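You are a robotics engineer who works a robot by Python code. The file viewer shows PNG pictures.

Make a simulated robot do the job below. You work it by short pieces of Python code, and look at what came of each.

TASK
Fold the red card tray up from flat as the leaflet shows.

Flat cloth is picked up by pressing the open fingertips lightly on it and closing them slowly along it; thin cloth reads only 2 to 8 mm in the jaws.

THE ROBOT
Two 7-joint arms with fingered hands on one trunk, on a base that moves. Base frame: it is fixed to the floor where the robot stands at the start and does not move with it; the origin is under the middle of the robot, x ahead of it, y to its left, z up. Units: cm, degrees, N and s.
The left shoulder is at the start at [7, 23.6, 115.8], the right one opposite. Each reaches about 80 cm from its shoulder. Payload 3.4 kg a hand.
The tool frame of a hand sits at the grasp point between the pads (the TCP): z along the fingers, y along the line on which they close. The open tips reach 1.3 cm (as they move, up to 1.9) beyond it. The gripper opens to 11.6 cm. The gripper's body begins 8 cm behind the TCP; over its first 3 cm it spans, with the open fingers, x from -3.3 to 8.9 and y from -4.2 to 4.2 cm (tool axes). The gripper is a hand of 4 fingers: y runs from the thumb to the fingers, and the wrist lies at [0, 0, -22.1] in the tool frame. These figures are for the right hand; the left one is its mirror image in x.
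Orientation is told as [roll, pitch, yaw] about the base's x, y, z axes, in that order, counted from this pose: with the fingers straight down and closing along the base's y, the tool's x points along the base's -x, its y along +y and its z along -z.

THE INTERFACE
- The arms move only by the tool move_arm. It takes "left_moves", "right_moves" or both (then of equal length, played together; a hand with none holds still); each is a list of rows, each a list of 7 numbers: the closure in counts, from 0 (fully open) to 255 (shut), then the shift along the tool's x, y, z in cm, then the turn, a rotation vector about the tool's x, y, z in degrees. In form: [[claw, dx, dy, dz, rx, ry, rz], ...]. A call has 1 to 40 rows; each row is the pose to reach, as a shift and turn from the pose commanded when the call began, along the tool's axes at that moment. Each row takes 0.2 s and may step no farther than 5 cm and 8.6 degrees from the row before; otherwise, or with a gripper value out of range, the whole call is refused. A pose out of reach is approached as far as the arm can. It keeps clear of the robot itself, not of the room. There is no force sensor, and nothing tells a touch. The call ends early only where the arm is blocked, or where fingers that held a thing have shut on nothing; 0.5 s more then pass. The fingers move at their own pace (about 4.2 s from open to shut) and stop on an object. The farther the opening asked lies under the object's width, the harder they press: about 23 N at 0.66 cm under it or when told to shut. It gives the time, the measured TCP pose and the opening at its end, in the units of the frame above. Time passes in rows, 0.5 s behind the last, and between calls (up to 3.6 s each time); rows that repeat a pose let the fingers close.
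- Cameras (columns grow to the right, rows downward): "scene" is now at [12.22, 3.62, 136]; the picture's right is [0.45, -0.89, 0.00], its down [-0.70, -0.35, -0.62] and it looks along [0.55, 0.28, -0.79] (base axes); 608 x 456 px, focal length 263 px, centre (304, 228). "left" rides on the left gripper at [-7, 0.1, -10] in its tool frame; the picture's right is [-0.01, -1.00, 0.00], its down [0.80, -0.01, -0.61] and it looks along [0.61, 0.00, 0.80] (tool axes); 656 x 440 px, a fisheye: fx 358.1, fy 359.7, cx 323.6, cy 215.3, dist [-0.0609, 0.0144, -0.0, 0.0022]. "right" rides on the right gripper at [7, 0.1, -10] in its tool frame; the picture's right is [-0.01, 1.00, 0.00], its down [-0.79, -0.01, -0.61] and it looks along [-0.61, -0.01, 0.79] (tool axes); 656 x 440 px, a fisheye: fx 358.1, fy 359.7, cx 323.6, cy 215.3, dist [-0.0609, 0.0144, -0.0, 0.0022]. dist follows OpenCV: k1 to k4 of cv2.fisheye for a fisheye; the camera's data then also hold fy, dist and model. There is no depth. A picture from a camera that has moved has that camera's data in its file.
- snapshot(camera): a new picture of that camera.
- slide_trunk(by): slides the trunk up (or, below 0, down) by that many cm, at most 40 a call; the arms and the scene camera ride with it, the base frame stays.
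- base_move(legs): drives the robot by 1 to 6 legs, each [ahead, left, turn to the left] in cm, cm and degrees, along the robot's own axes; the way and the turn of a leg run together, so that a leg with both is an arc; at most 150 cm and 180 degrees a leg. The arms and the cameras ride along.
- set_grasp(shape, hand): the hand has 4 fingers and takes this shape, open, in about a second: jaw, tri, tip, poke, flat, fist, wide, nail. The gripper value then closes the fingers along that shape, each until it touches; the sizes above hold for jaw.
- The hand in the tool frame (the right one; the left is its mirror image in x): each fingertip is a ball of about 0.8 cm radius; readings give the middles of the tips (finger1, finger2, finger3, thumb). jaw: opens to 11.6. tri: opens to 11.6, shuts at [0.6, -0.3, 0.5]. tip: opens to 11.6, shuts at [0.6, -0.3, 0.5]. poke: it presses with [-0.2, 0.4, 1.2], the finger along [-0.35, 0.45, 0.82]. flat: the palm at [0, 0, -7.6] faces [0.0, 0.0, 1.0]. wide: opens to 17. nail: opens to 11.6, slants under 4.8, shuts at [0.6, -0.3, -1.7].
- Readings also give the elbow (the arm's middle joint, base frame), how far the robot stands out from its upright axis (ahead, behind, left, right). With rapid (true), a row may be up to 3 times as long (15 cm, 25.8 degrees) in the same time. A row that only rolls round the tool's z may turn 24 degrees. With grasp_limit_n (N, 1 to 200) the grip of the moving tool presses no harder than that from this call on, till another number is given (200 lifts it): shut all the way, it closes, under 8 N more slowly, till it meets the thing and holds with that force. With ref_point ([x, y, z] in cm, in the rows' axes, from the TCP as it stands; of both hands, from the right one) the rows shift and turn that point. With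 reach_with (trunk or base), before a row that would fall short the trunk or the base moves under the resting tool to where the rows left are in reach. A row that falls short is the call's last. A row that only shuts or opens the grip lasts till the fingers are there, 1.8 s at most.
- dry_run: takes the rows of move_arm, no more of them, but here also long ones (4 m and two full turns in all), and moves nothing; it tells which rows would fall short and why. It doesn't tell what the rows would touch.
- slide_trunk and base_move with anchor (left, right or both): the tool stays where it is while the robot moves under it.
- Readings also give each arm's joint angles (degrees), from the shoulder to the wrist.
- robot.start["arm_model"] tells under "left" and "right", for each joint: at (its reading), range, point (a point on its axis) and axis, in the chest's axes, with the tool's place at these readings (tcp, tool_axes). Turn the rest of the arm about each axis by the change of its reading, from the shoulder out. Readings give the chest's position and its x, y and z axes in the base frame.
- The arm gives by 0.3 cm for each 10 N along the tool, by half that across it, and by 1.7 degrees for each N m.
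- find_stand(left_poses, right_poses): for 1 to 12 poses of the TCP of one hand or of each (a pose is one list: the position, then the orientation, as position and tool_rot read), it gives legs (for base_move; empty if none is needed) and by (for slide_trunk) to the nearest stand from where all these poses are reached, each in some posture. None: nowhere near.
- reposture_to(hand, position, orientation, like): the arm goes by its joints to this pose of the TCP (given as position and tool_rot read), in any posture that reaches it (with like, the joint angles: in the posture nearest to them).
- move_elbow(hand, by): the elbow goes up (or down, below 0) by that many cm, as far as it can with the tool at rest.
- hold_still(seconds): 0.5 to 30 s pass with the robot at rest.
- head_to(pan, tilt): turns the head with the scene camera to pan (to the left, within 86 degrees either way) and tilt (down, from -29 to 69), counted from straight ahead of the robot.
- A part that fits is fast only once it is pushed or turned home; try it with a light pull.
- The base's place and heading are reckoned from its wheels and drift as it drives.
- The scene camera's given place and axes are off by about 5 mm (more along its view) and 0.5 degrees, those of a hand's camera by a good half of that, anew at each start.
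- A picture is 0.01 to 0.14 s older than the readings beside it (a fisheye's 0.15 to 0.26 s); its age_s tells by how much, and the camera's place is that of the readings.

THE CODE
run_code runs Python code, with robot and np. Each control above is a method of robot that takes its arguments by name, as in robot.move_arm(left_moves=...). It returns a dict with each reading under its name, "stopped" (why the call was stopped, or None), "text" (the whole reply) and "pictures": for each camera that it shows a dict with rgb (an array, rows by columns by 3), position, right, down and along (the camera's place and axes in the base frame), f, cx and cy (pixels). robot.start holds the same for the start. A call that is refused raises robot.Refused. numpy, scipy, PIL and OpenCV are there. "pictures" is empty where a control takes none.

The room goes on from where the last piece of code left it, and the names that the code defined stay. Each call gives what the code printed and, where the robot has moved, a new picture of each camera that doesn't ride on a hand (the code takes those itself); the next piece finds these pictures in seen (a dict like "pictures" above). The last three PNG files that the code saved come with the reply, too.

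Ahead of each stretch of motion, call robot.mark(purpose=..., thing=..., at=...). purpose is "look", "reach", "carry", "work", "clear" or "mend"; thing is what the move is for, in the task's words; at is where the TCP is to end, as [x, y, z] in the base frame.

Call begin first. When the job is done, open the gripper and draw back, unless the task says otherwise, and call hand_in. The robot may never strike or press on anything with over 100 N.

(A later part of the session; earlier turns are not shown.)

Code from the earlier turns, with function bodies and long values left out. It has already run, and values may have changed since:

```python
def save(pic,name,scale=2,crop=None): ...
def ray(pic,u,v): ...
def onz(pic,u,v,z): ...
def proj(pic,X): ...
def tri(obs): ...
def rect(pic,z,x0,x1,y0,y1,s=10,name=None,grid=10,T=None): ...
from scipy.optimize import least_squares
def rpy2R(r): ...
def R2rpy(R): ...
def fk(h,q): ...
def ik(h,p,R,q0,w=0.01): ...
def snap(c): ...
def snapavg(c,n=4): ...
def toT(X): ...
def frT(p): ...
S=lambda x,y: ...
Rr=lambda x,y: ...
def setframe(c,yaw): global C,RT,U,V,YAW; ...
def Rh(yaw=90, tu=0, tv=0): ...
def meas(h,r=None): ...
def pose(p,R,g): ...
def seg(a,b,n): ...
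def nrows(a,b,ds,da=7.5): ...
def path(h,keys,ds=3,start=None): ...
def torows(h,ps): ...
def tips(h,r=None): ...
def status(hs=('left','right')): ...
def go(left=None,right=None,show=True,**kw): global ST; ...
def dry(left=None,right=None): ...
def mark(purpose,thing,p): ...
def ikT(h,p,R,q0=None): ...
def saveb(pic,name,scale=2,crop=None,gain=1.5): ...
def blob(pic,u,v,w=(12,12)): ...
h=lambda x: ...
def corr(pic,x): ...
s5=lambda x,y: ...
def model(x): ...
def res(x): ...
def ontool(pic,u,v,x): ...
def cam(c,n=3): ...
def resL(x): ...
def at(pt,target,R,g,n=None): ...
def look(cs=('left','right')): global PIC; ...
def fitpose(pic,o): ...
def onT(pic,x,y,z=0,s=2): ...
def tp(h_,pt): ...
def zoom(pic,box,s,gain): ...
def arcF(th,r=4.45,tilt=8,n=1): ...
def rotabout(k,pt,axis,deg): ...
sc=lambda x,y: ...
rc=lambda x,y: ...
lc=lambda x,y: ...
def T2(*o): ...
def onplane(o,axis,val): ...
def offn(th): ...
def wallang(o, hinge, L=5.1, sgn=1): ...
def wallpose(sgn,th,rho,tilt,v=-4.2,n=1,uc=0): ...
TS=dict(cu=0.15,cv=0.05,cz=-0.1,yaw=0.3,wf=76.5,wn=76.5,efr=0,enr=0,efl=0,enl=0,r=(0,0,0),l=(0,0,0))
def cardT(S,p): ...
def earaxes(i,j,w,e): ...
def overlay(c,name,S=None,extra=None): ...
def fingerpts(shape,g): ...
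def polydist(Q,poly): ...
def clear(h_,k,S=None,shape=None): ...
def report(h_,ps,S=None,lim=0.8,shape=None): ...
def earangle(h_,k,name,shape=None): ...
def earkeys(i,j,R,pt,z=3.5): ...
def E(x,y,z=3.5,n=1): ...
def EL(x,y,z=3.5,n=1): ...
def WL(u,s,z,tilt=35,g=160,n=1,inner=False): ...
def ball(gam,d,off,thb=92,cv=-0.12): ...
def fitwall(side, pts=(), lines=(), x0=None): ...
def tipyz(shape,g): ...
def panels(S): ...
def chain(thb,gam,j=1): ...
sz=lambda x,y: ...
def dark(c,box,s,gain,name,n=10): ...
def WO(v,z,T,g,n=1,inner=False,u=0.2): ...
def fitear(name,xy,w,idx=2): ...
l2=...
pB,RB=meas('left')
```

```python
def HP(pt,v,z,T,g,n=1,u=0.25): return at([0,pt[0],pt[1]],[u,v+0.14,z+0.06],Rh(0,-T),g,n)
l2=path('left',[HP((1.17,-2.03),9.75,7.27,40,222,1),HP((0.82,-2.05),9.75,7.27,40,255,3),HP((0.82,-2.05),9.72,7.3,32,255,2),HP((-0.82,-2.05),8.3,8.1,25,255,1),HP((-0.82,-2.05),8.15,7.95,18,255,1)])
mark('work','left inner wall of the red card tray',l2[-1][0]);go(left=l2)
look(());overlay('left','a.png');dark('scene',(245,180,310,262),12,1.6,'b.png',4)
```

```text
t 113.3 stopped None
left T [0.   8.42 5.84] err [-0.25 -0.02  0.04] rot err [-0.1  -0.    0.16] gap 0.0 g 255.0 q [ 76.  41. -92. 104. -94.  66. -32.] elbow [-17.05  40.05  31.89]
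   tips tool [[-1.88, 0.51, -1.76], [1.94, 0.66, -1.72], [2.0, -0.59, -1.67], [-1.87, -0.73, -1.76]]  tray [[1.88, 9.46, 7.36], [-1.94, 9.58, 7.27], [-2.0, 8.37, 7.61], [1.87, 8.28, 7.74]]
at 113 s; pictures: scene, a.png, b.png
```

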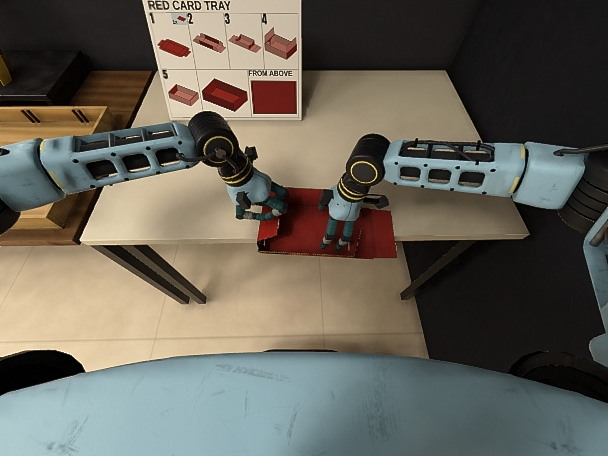

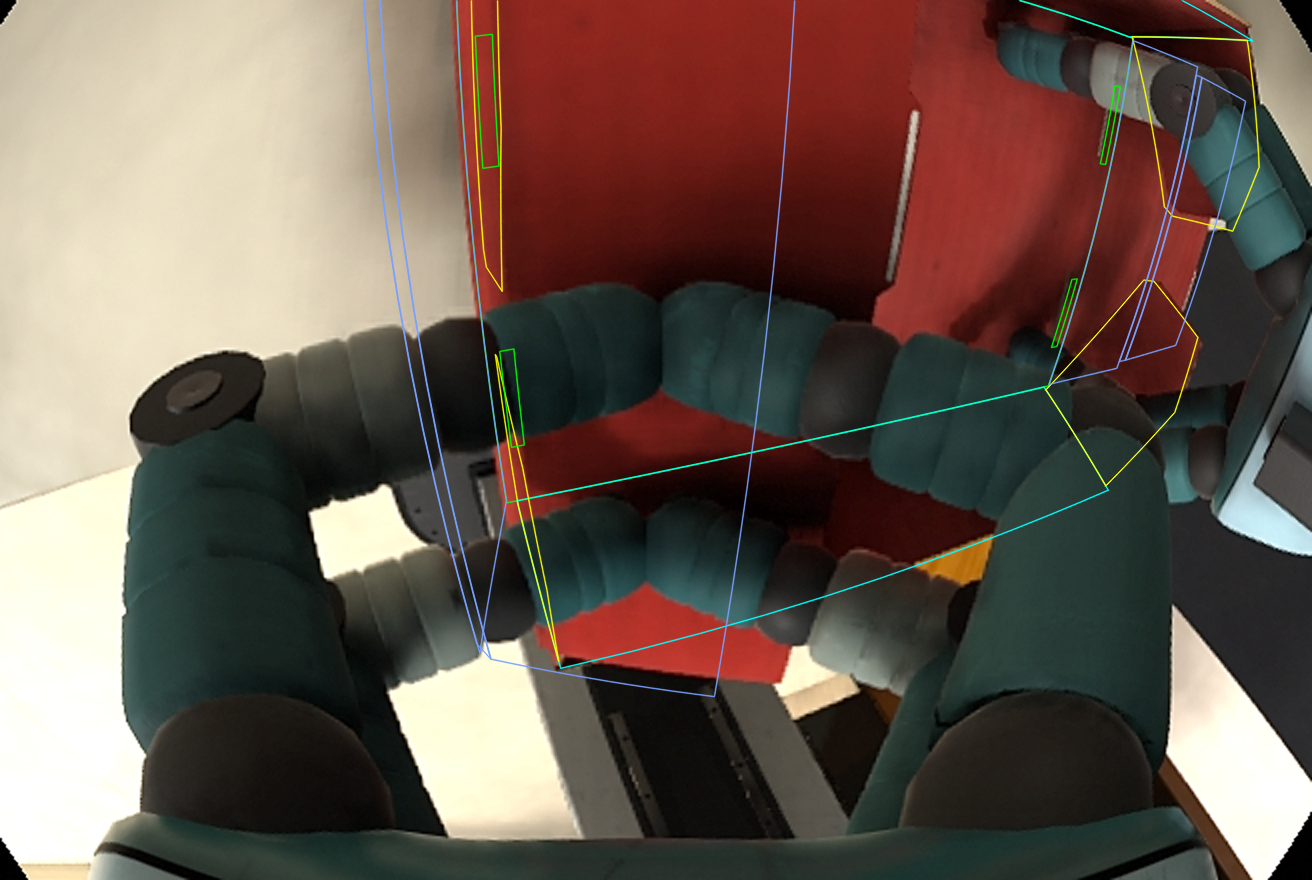

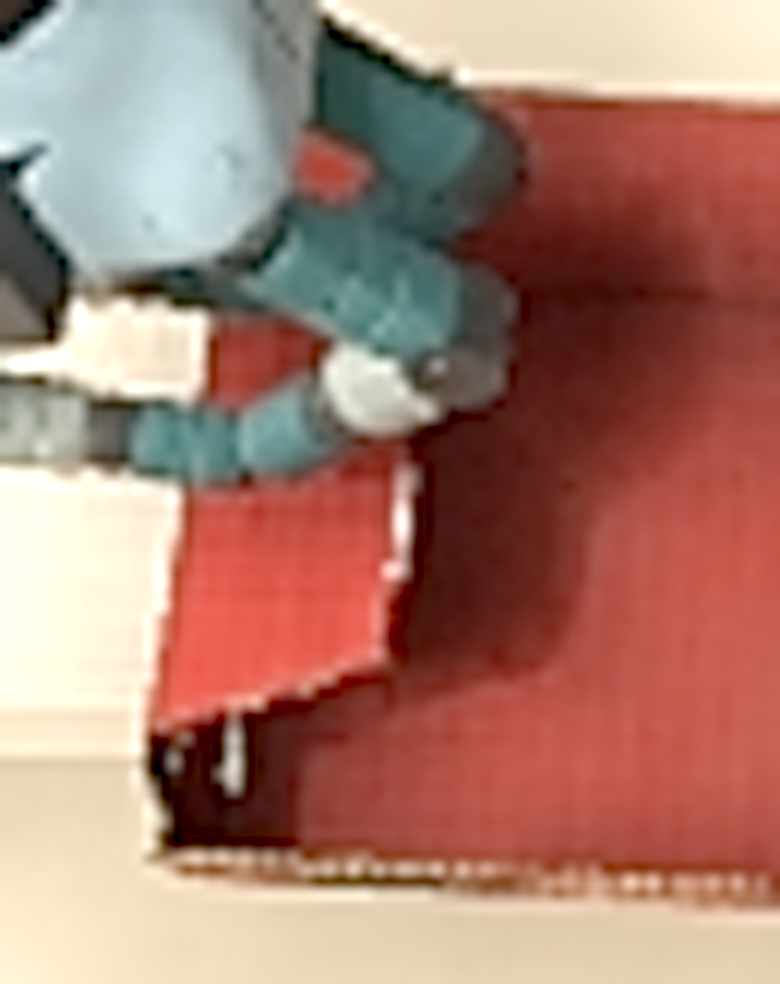

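```python
def WI(v,z,T,g,n=1):
    y,zz=tipyz('nail',g)
    if g>=250:y=0.62
    return HP((-y,zz),v,z,T,g,n)
l2=path('left',[WI(7.7,7.45,11,255),WI(7.0,7.0,4,255),WI(6.6,6.5,-2,255),WI(6.45,6.05,-8,255),WI(6.3,5.95,-8,156,10)])
mark('work','left inner wall of the red card tray',l2[-1][0]);go(left=l2)
TS.update(l=(87,52,43),enl=100,efl=100,wn=80,wf=80)
look(());overlay('left','a.png');dark('scene',(245,180,310,262),12,1.6,'b.png',4);dark('right',(180,280,460,400),5,8,'c.png')
```

```text
t 116.8 stopped None
left T [0.14 9.19 5.7 ] err [-0.11 -0.22  0.63] rot err [-0.7  -0.4   0.36] gap 4.68 g 156.0 q [  83.   25.  -99.   97. -100.   86.  -19.] elbow [-12.93  33.75  34.14]
   tips tool [[-1.9, 2.79, -1.43], [1.88, 2.78, -1.44], [1.92, -2.96, -1.45], [-1.9, -2.9, -1.47]]  tray [[2.01, 11.78, 7.49], [-1.77, 11.75, 7.47], [-1.76, 6.05, 6.75], [2.06, 6.14, 6.81]]
at 117 s; pictures: scene, a.png, b.png, c.png
```

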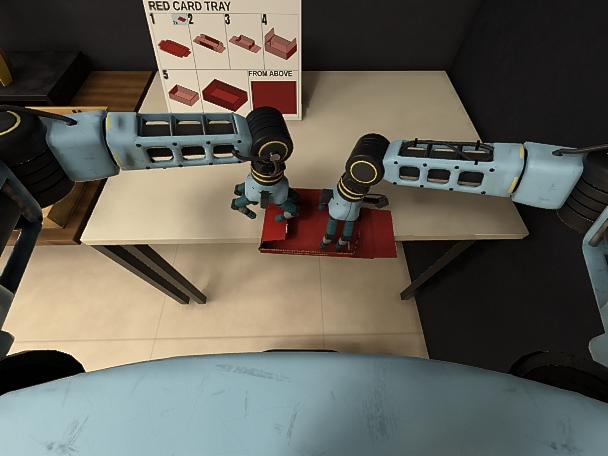

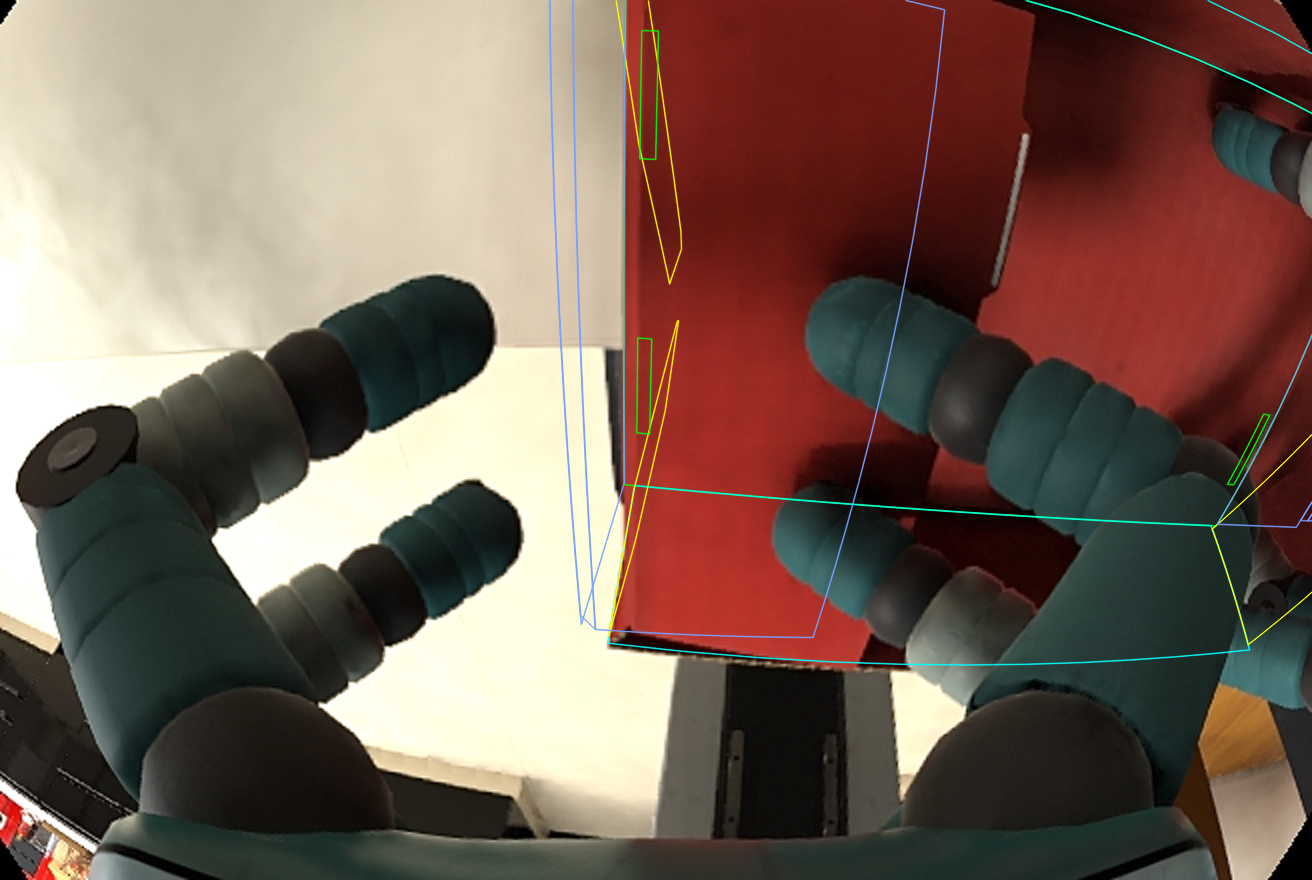

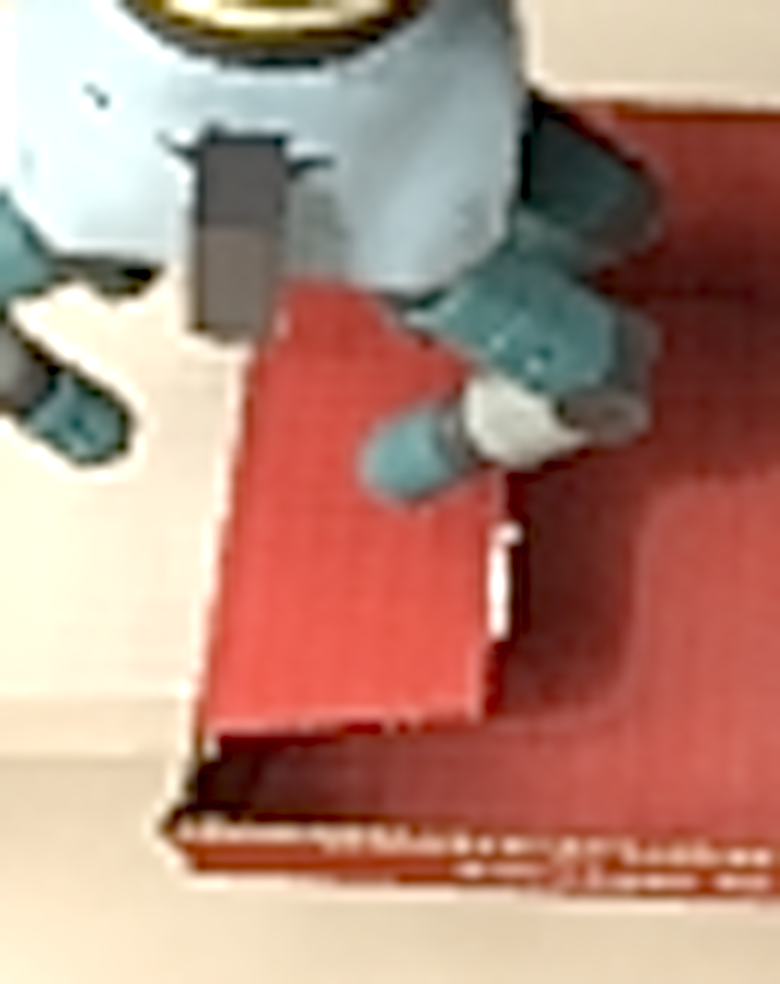

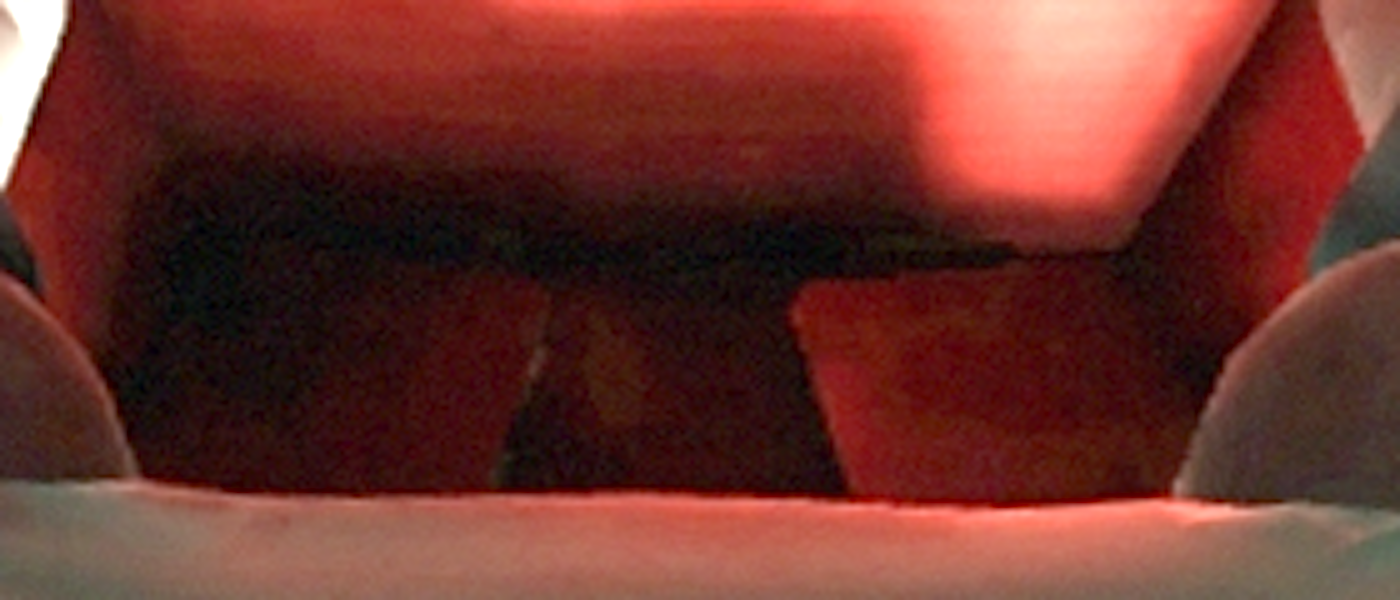

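```python
import inspect
look(['scene','left','right'])
status()
```

```text
t 116.8 stopped None
left T [0.14 9.19 5.7 ] err [-0.11 -0.22  0.63] rot err [-0.7  -0.4   0.36] gap 4.68 g 156.0 q [  83.   25.  -99.   97. -100.   86.  -19.] elbow [-12.93  33.75  34.14]
   tips tool [[-1.9, 2.79, -1.43], [1.88, 2.78, -1.44], [1.92, -2.96, -1.45], [-1.9, -2.9, -1.47]]  tray [[2.01, 11.78, 7.49], [-1.77, 11.75, 7.47], [-1.76, 6.05, 6.75], [2.06, 6.14, 6.81]]
right T [ 0.45 -5.79  1.45] err [ 0.06 -0.09  0.34] rot err [-0.09 -0.1  -0.16] gap 8.89 g 60 q [  79.   36. -102.  100.   83.  -63. -116.] elbow [-11.77 -36.8   32.41]
   tips tool [[1.94, 5.23, 0.56], [-1.86, 5.29, 0.45], [-1.92, -5.33, 0.52], [1.71, -5.2, 0.42]]  tray [[-4.65, -7.9, 0.5], [-4.95, -4.21, 1.39], [5.64, -3.46, 1.35], [5.74, -7.04, 0.7]]
at 117 s; pictures: a.png, b.png, c.png
```

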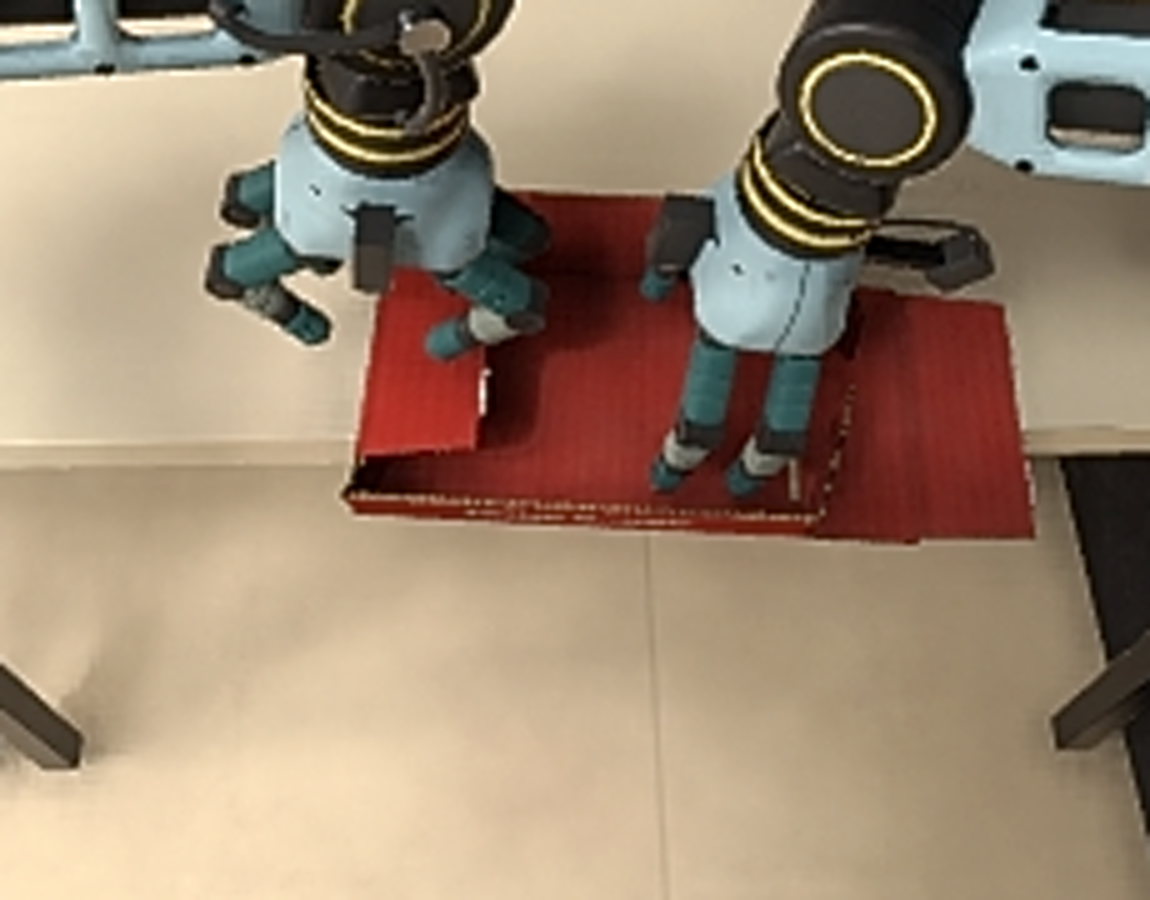

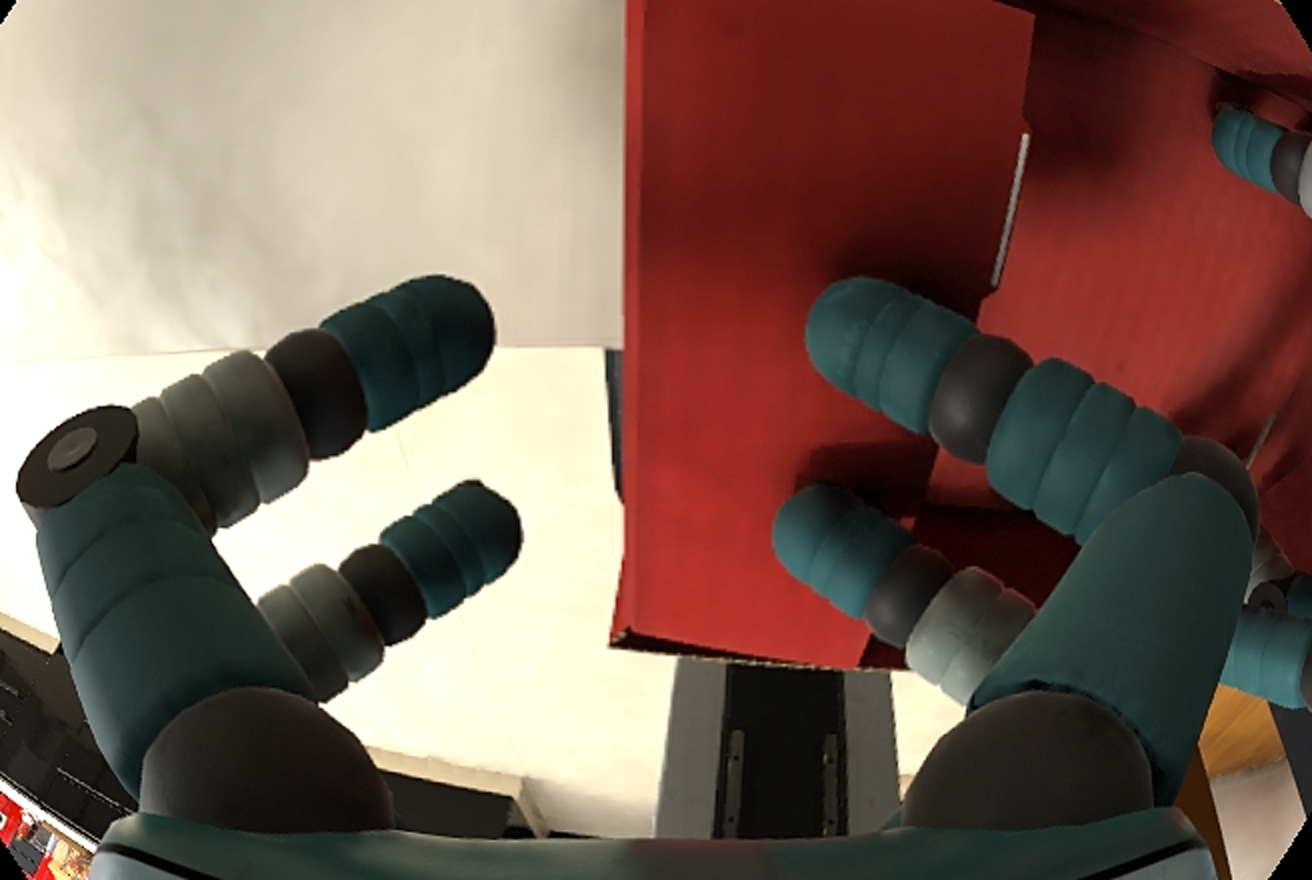

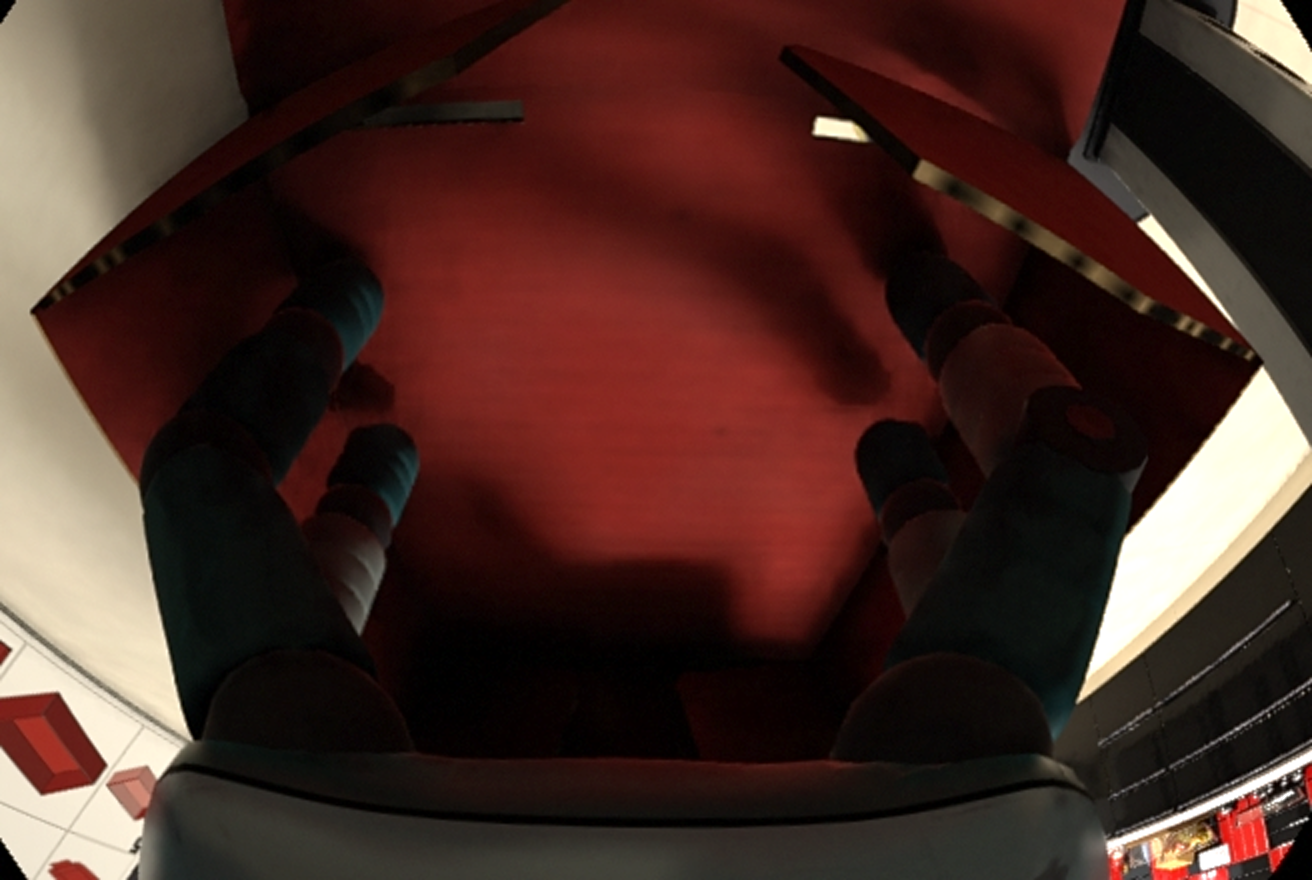

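```python
def ballat(thb,gam,d,j=1):
    A_,B_,E_=chain(thb,gam,j);g_=np.radians(gam)
    return B_+d*np.array([-np.sin(g_),np.cos(g_)])+0.88*np.array([np.cos(g_),np.sin(g_)])
for a_ in [(98,81,3.5),(95,68,4.1),(80,70,4.1),(80,90,4.1),(84,110,4.1)]: print(a_,ballat(*a_))
ks=[WI(6.1,7.0,-3,156),WI(6.05,7.5,3,148),WI(6.1,7.7,8,139),WI(6.2,7.8,13,130),WI(6.3,7.8,17,121),WI(6.45,7.8,20,112),WI(6.7,7.75,22,104),WI(7.15,7.7,22,104),WI(7.6,7.6,22,104)]
ps=path('left',ks)
for k_ in ps: print(toT(k_[0]).round(2),k_[2])
dry(left=ps)
```

```text
(98, 81, 3.5) [6.1  6.83]
(95, 68, 4.1) [6.27 7.86]
(80, 70, 4.1) [7.59 7.71]
(80, 90, 4.1) [6.96 6.29]
(84, 110, 4.1) [6.47 4.79]
[0.25 9.12 5.87] 156.0
[0.25 9.17 6.38] 148.0
[0.25 9.4  6.65] 139.0
[0.25 9.72 6.77] 130.0
[ 0.25 10.08  6.81] 121.0
[ 0.25 10.53  6.87] 112.0
[ 0.25 10.96  6.69] 104.0
[ 0.25 11.41  6.64] 104.0
[ 0.25 11.86  6.54] 104.0
every row is in reach
left fingertips at the last pose, as now bent (base frame): [[45.8, 32.6, 85.0], [42.0, 32.0, 85.0], [42.9, 26.8, 87.2], [46.7, 27.4, 87.2]]
at 117 s; pictures: scene
```

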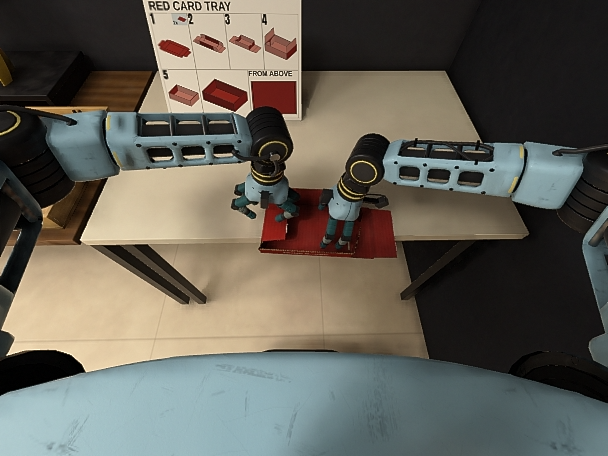

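```python
mark('work','left inner wall of the card tray',ps[-1][0])
go(left=ps)
look(['left','scene']);dark('right',(180,280,460,400),5,8,'c.png')
```

```text
t 119.3 stopped None
left T [ 0.03 11.85  6.42] err [-0.22 -0.01 -0.11] rot err [ 0.1  -0.1  -0.14] gap 6.89 g 104.0 q [ 74.  49. -89. 106. -89.  64. -40.] elbow [-19.42  42.85  31.85]
   tips tool [[-1.9, 4.31, 0.18], [1.92, 4.35, 0.19], [1.9, -4.27, 0.19], [-1.86, -4.26, 0.13]]  tray [[1.94, 15.77, 4.65], [-1.88, 15.82, 4.62], [-1.89, 7.82, 7.84], [1.87, 7.84, 7.9]]
at 120 s; pictures: scene, a.png, b.png, c.png
```

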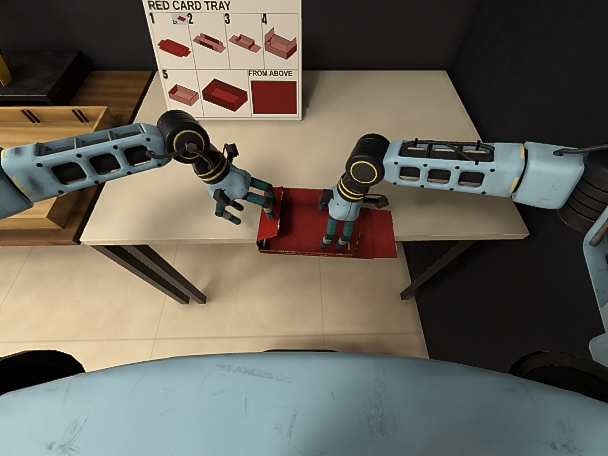

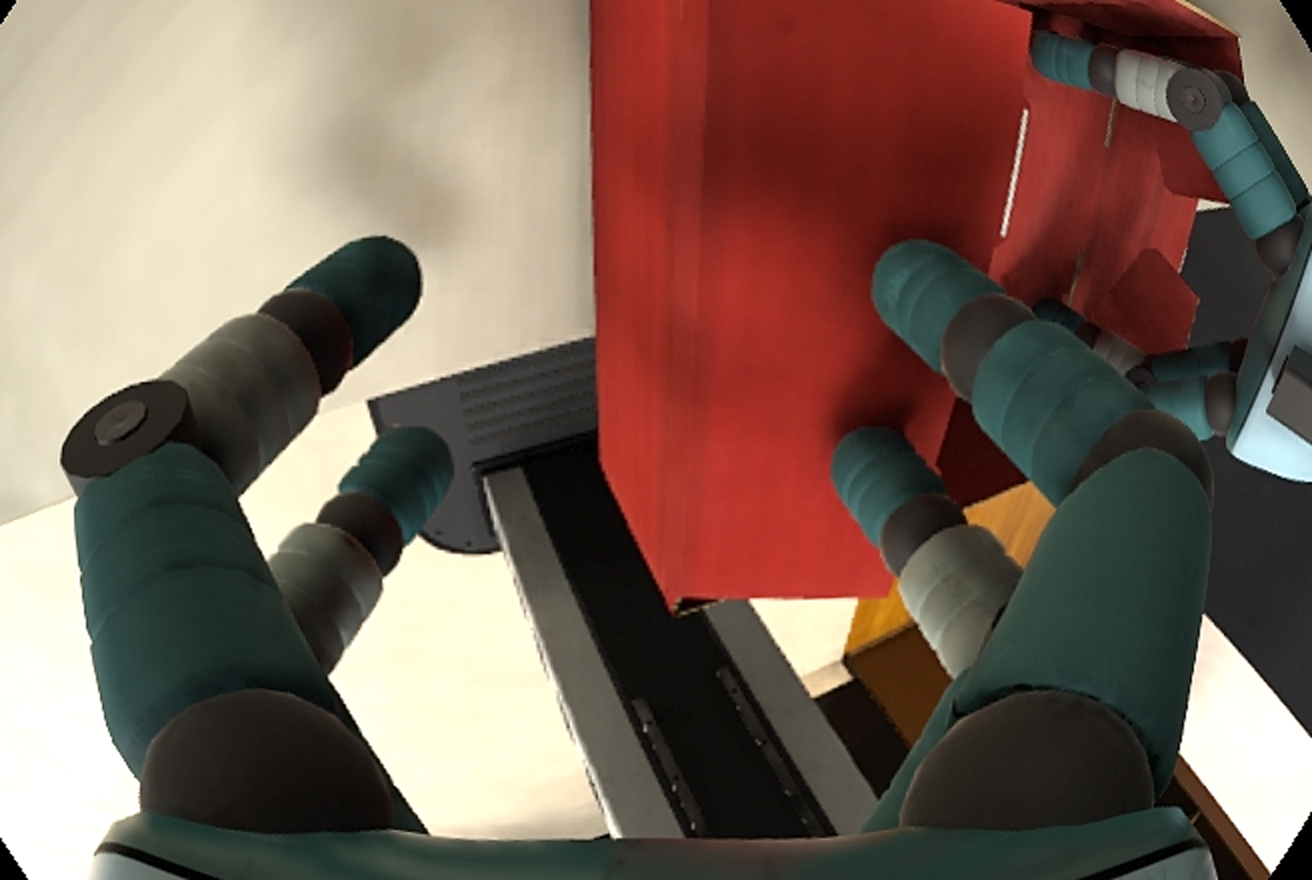

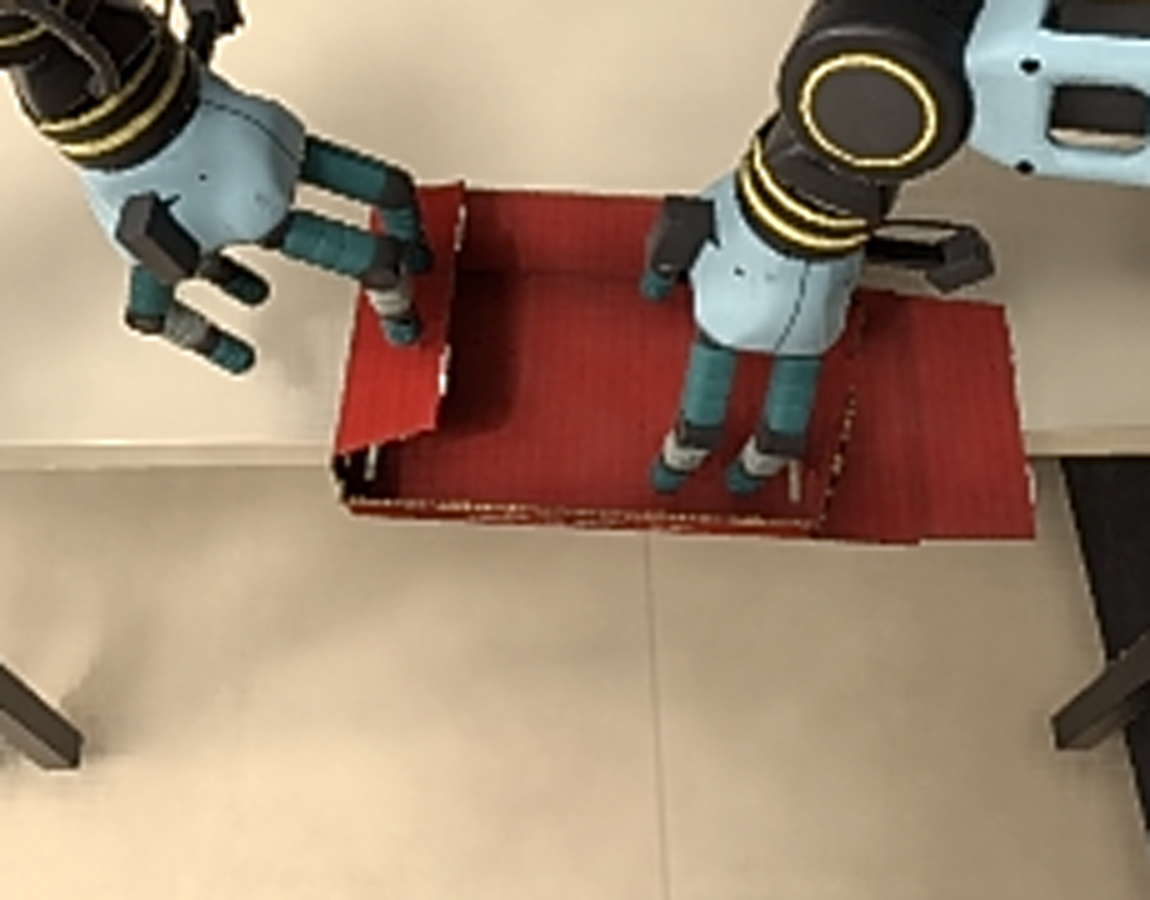

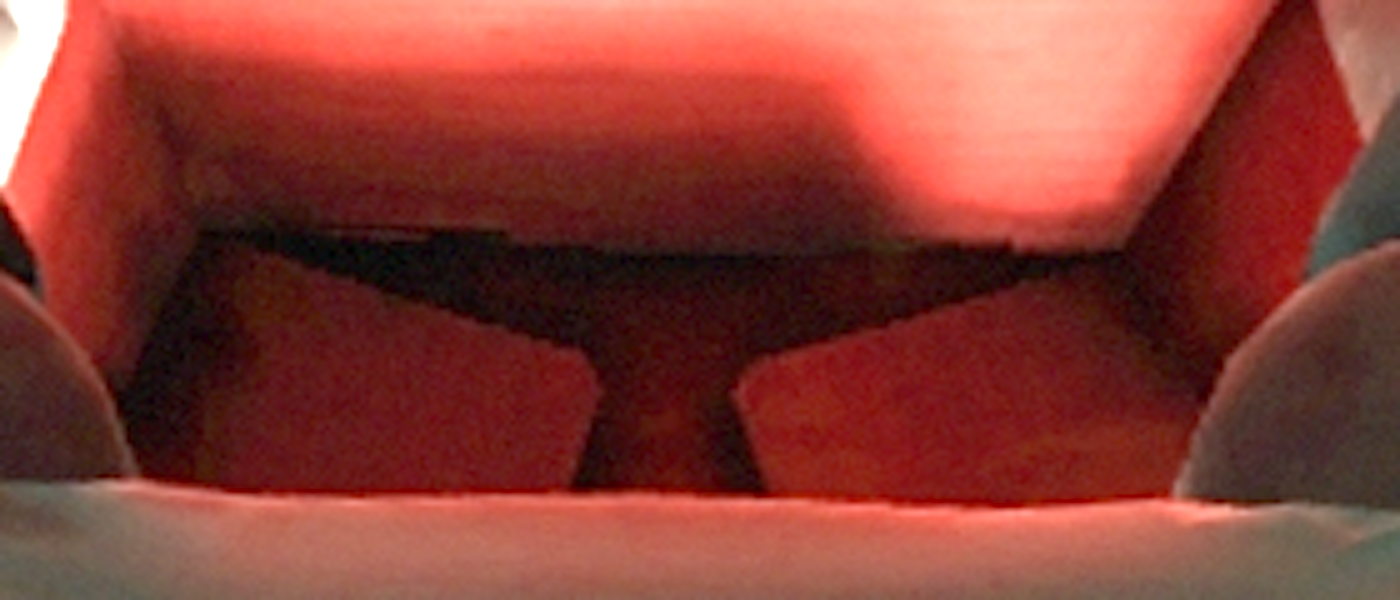

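```python
fitwall('l',pts=[(lc(1031,13),'i',1),(lc(887,597),'i',2),(sc(436,428),'i',2),(lc(672,600),'o',2)],lines=[(lc(706,100),'i',0,3),(lc(672,100),'o',1,2)],x0=[88,65])
fitear('efl',(590,358),79);fitear('enl',(745,367),79)
overlay('left','a.png');dark('scene',(245,180,310,262),12,1.6,'b.png')
print(panels(TS)['efl'])
```

```text
[87.87 65.32] [-0.9  3.4  0.2 -0.  -0.7  0.4 -4.8 -2.3  0.6  2.1]
efl [103.89  72.2 ] fixed w [78.07] [4.65 3.58] high pt [ 4.1  11.1   5.18]
enl [95.61 74.85] fixed w [81.87] [-2.87  0.76] high pt [-4.05 10.83  5.19]
[[ 7.19 10.25  0.05]
 [ 1.08  9.16  1.13]
 [ 0.85  9.1   1.52]
 [ 1.32  9.1   4.23]
 [ 3.98  9.54  5.13]
 [ 8.   10.25  4.68]]
at 120 s; pictures: a.png, b.png
```

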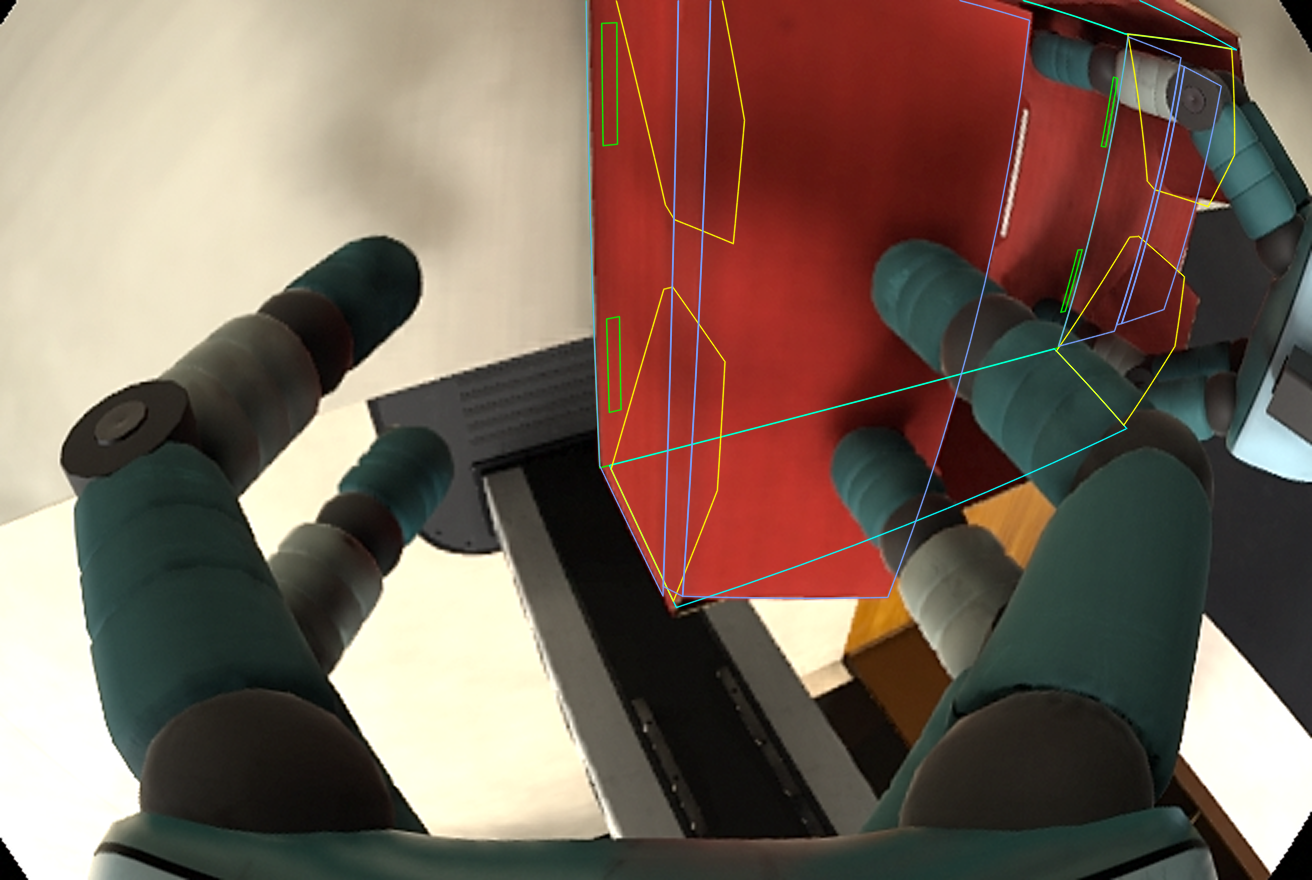

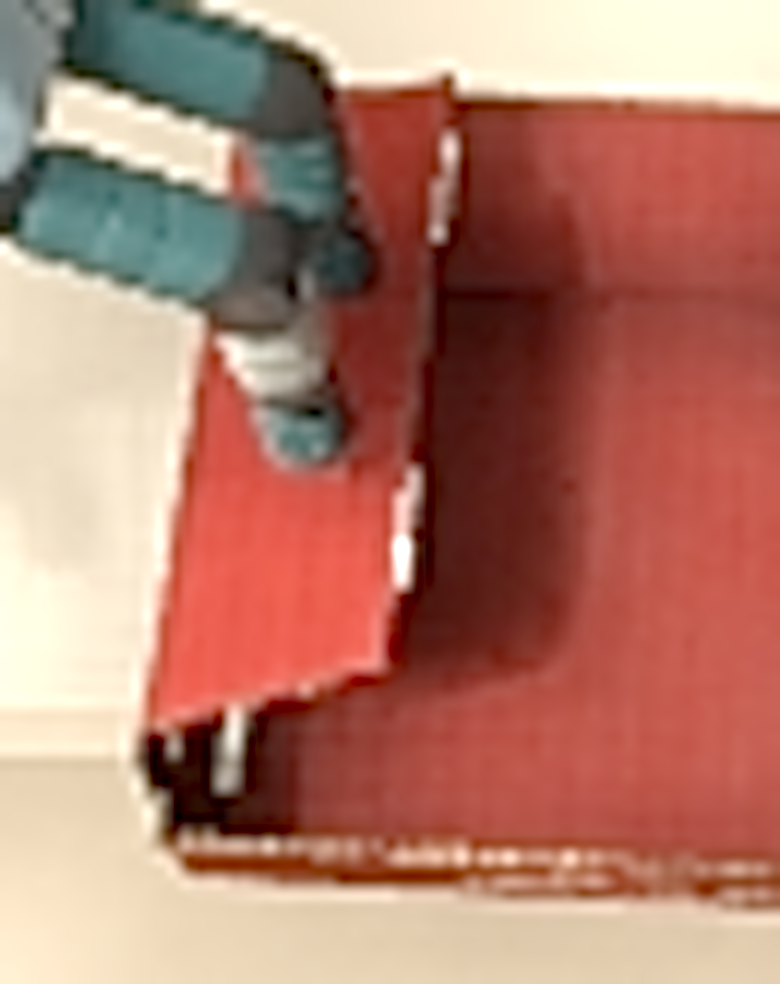

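```python
def tipyz(shape,g):
    if shape=='jaw': return 0.8+5.8*(1-g/255),0.5
    G=[0,60,92,104,156,160,185,255]
    return np.interp(g,G,[6.6,5.25,4.53,4.3,2.85,2.75,2.39,0.8]),np.interp(g,G,[0.5,0.5,0.5,0.17,-1.45,-1.52,-1.74,-1.7])
def WI(v,z,T,g,n=1,u=0.25):
    y,zz=tipyz('nail',g);return at([0,-y,zz],[u,v+0.03,z+0.1],Rh(0,-T),g,n)
ps=path('left',[WI(7.85,7.1,22,104),WI(7.75,6.3,22,104),WI(7.65,5.6,22,104)])
mark('work','left inner wall of the card tray',ps[-1][0])
go(left=ps)
look(['left','scene']);dark('right',(180,280,460,400),5,8,'c.png')
```

```text
t 120.7 stopped None
left T [ 0.12 11.46  4.41] err [-0.13 -0.27  0.17] rot err [-0.3  -0.2  -0.04] gap 6.87 g 104.0 q [ 72.  48. -90. 104. -91.  62. -40.] elbow [-19.74  42.21  31.09]
   tips tool [[-1.9, 4.31, 0.18], [1.92, 4.35, 0.19], [1.88, -4.39, 0.11], [-1.94, -4.41, 0.22]]  tray [[2.03, 15.38, 2.62], [-1.79, 15.42, 2.58], [-1.77, 7.36, 5.97], [2.05, 7.3, 5.89]]
at 121 s; pictures: scene, a.png, b.png, c.png
```

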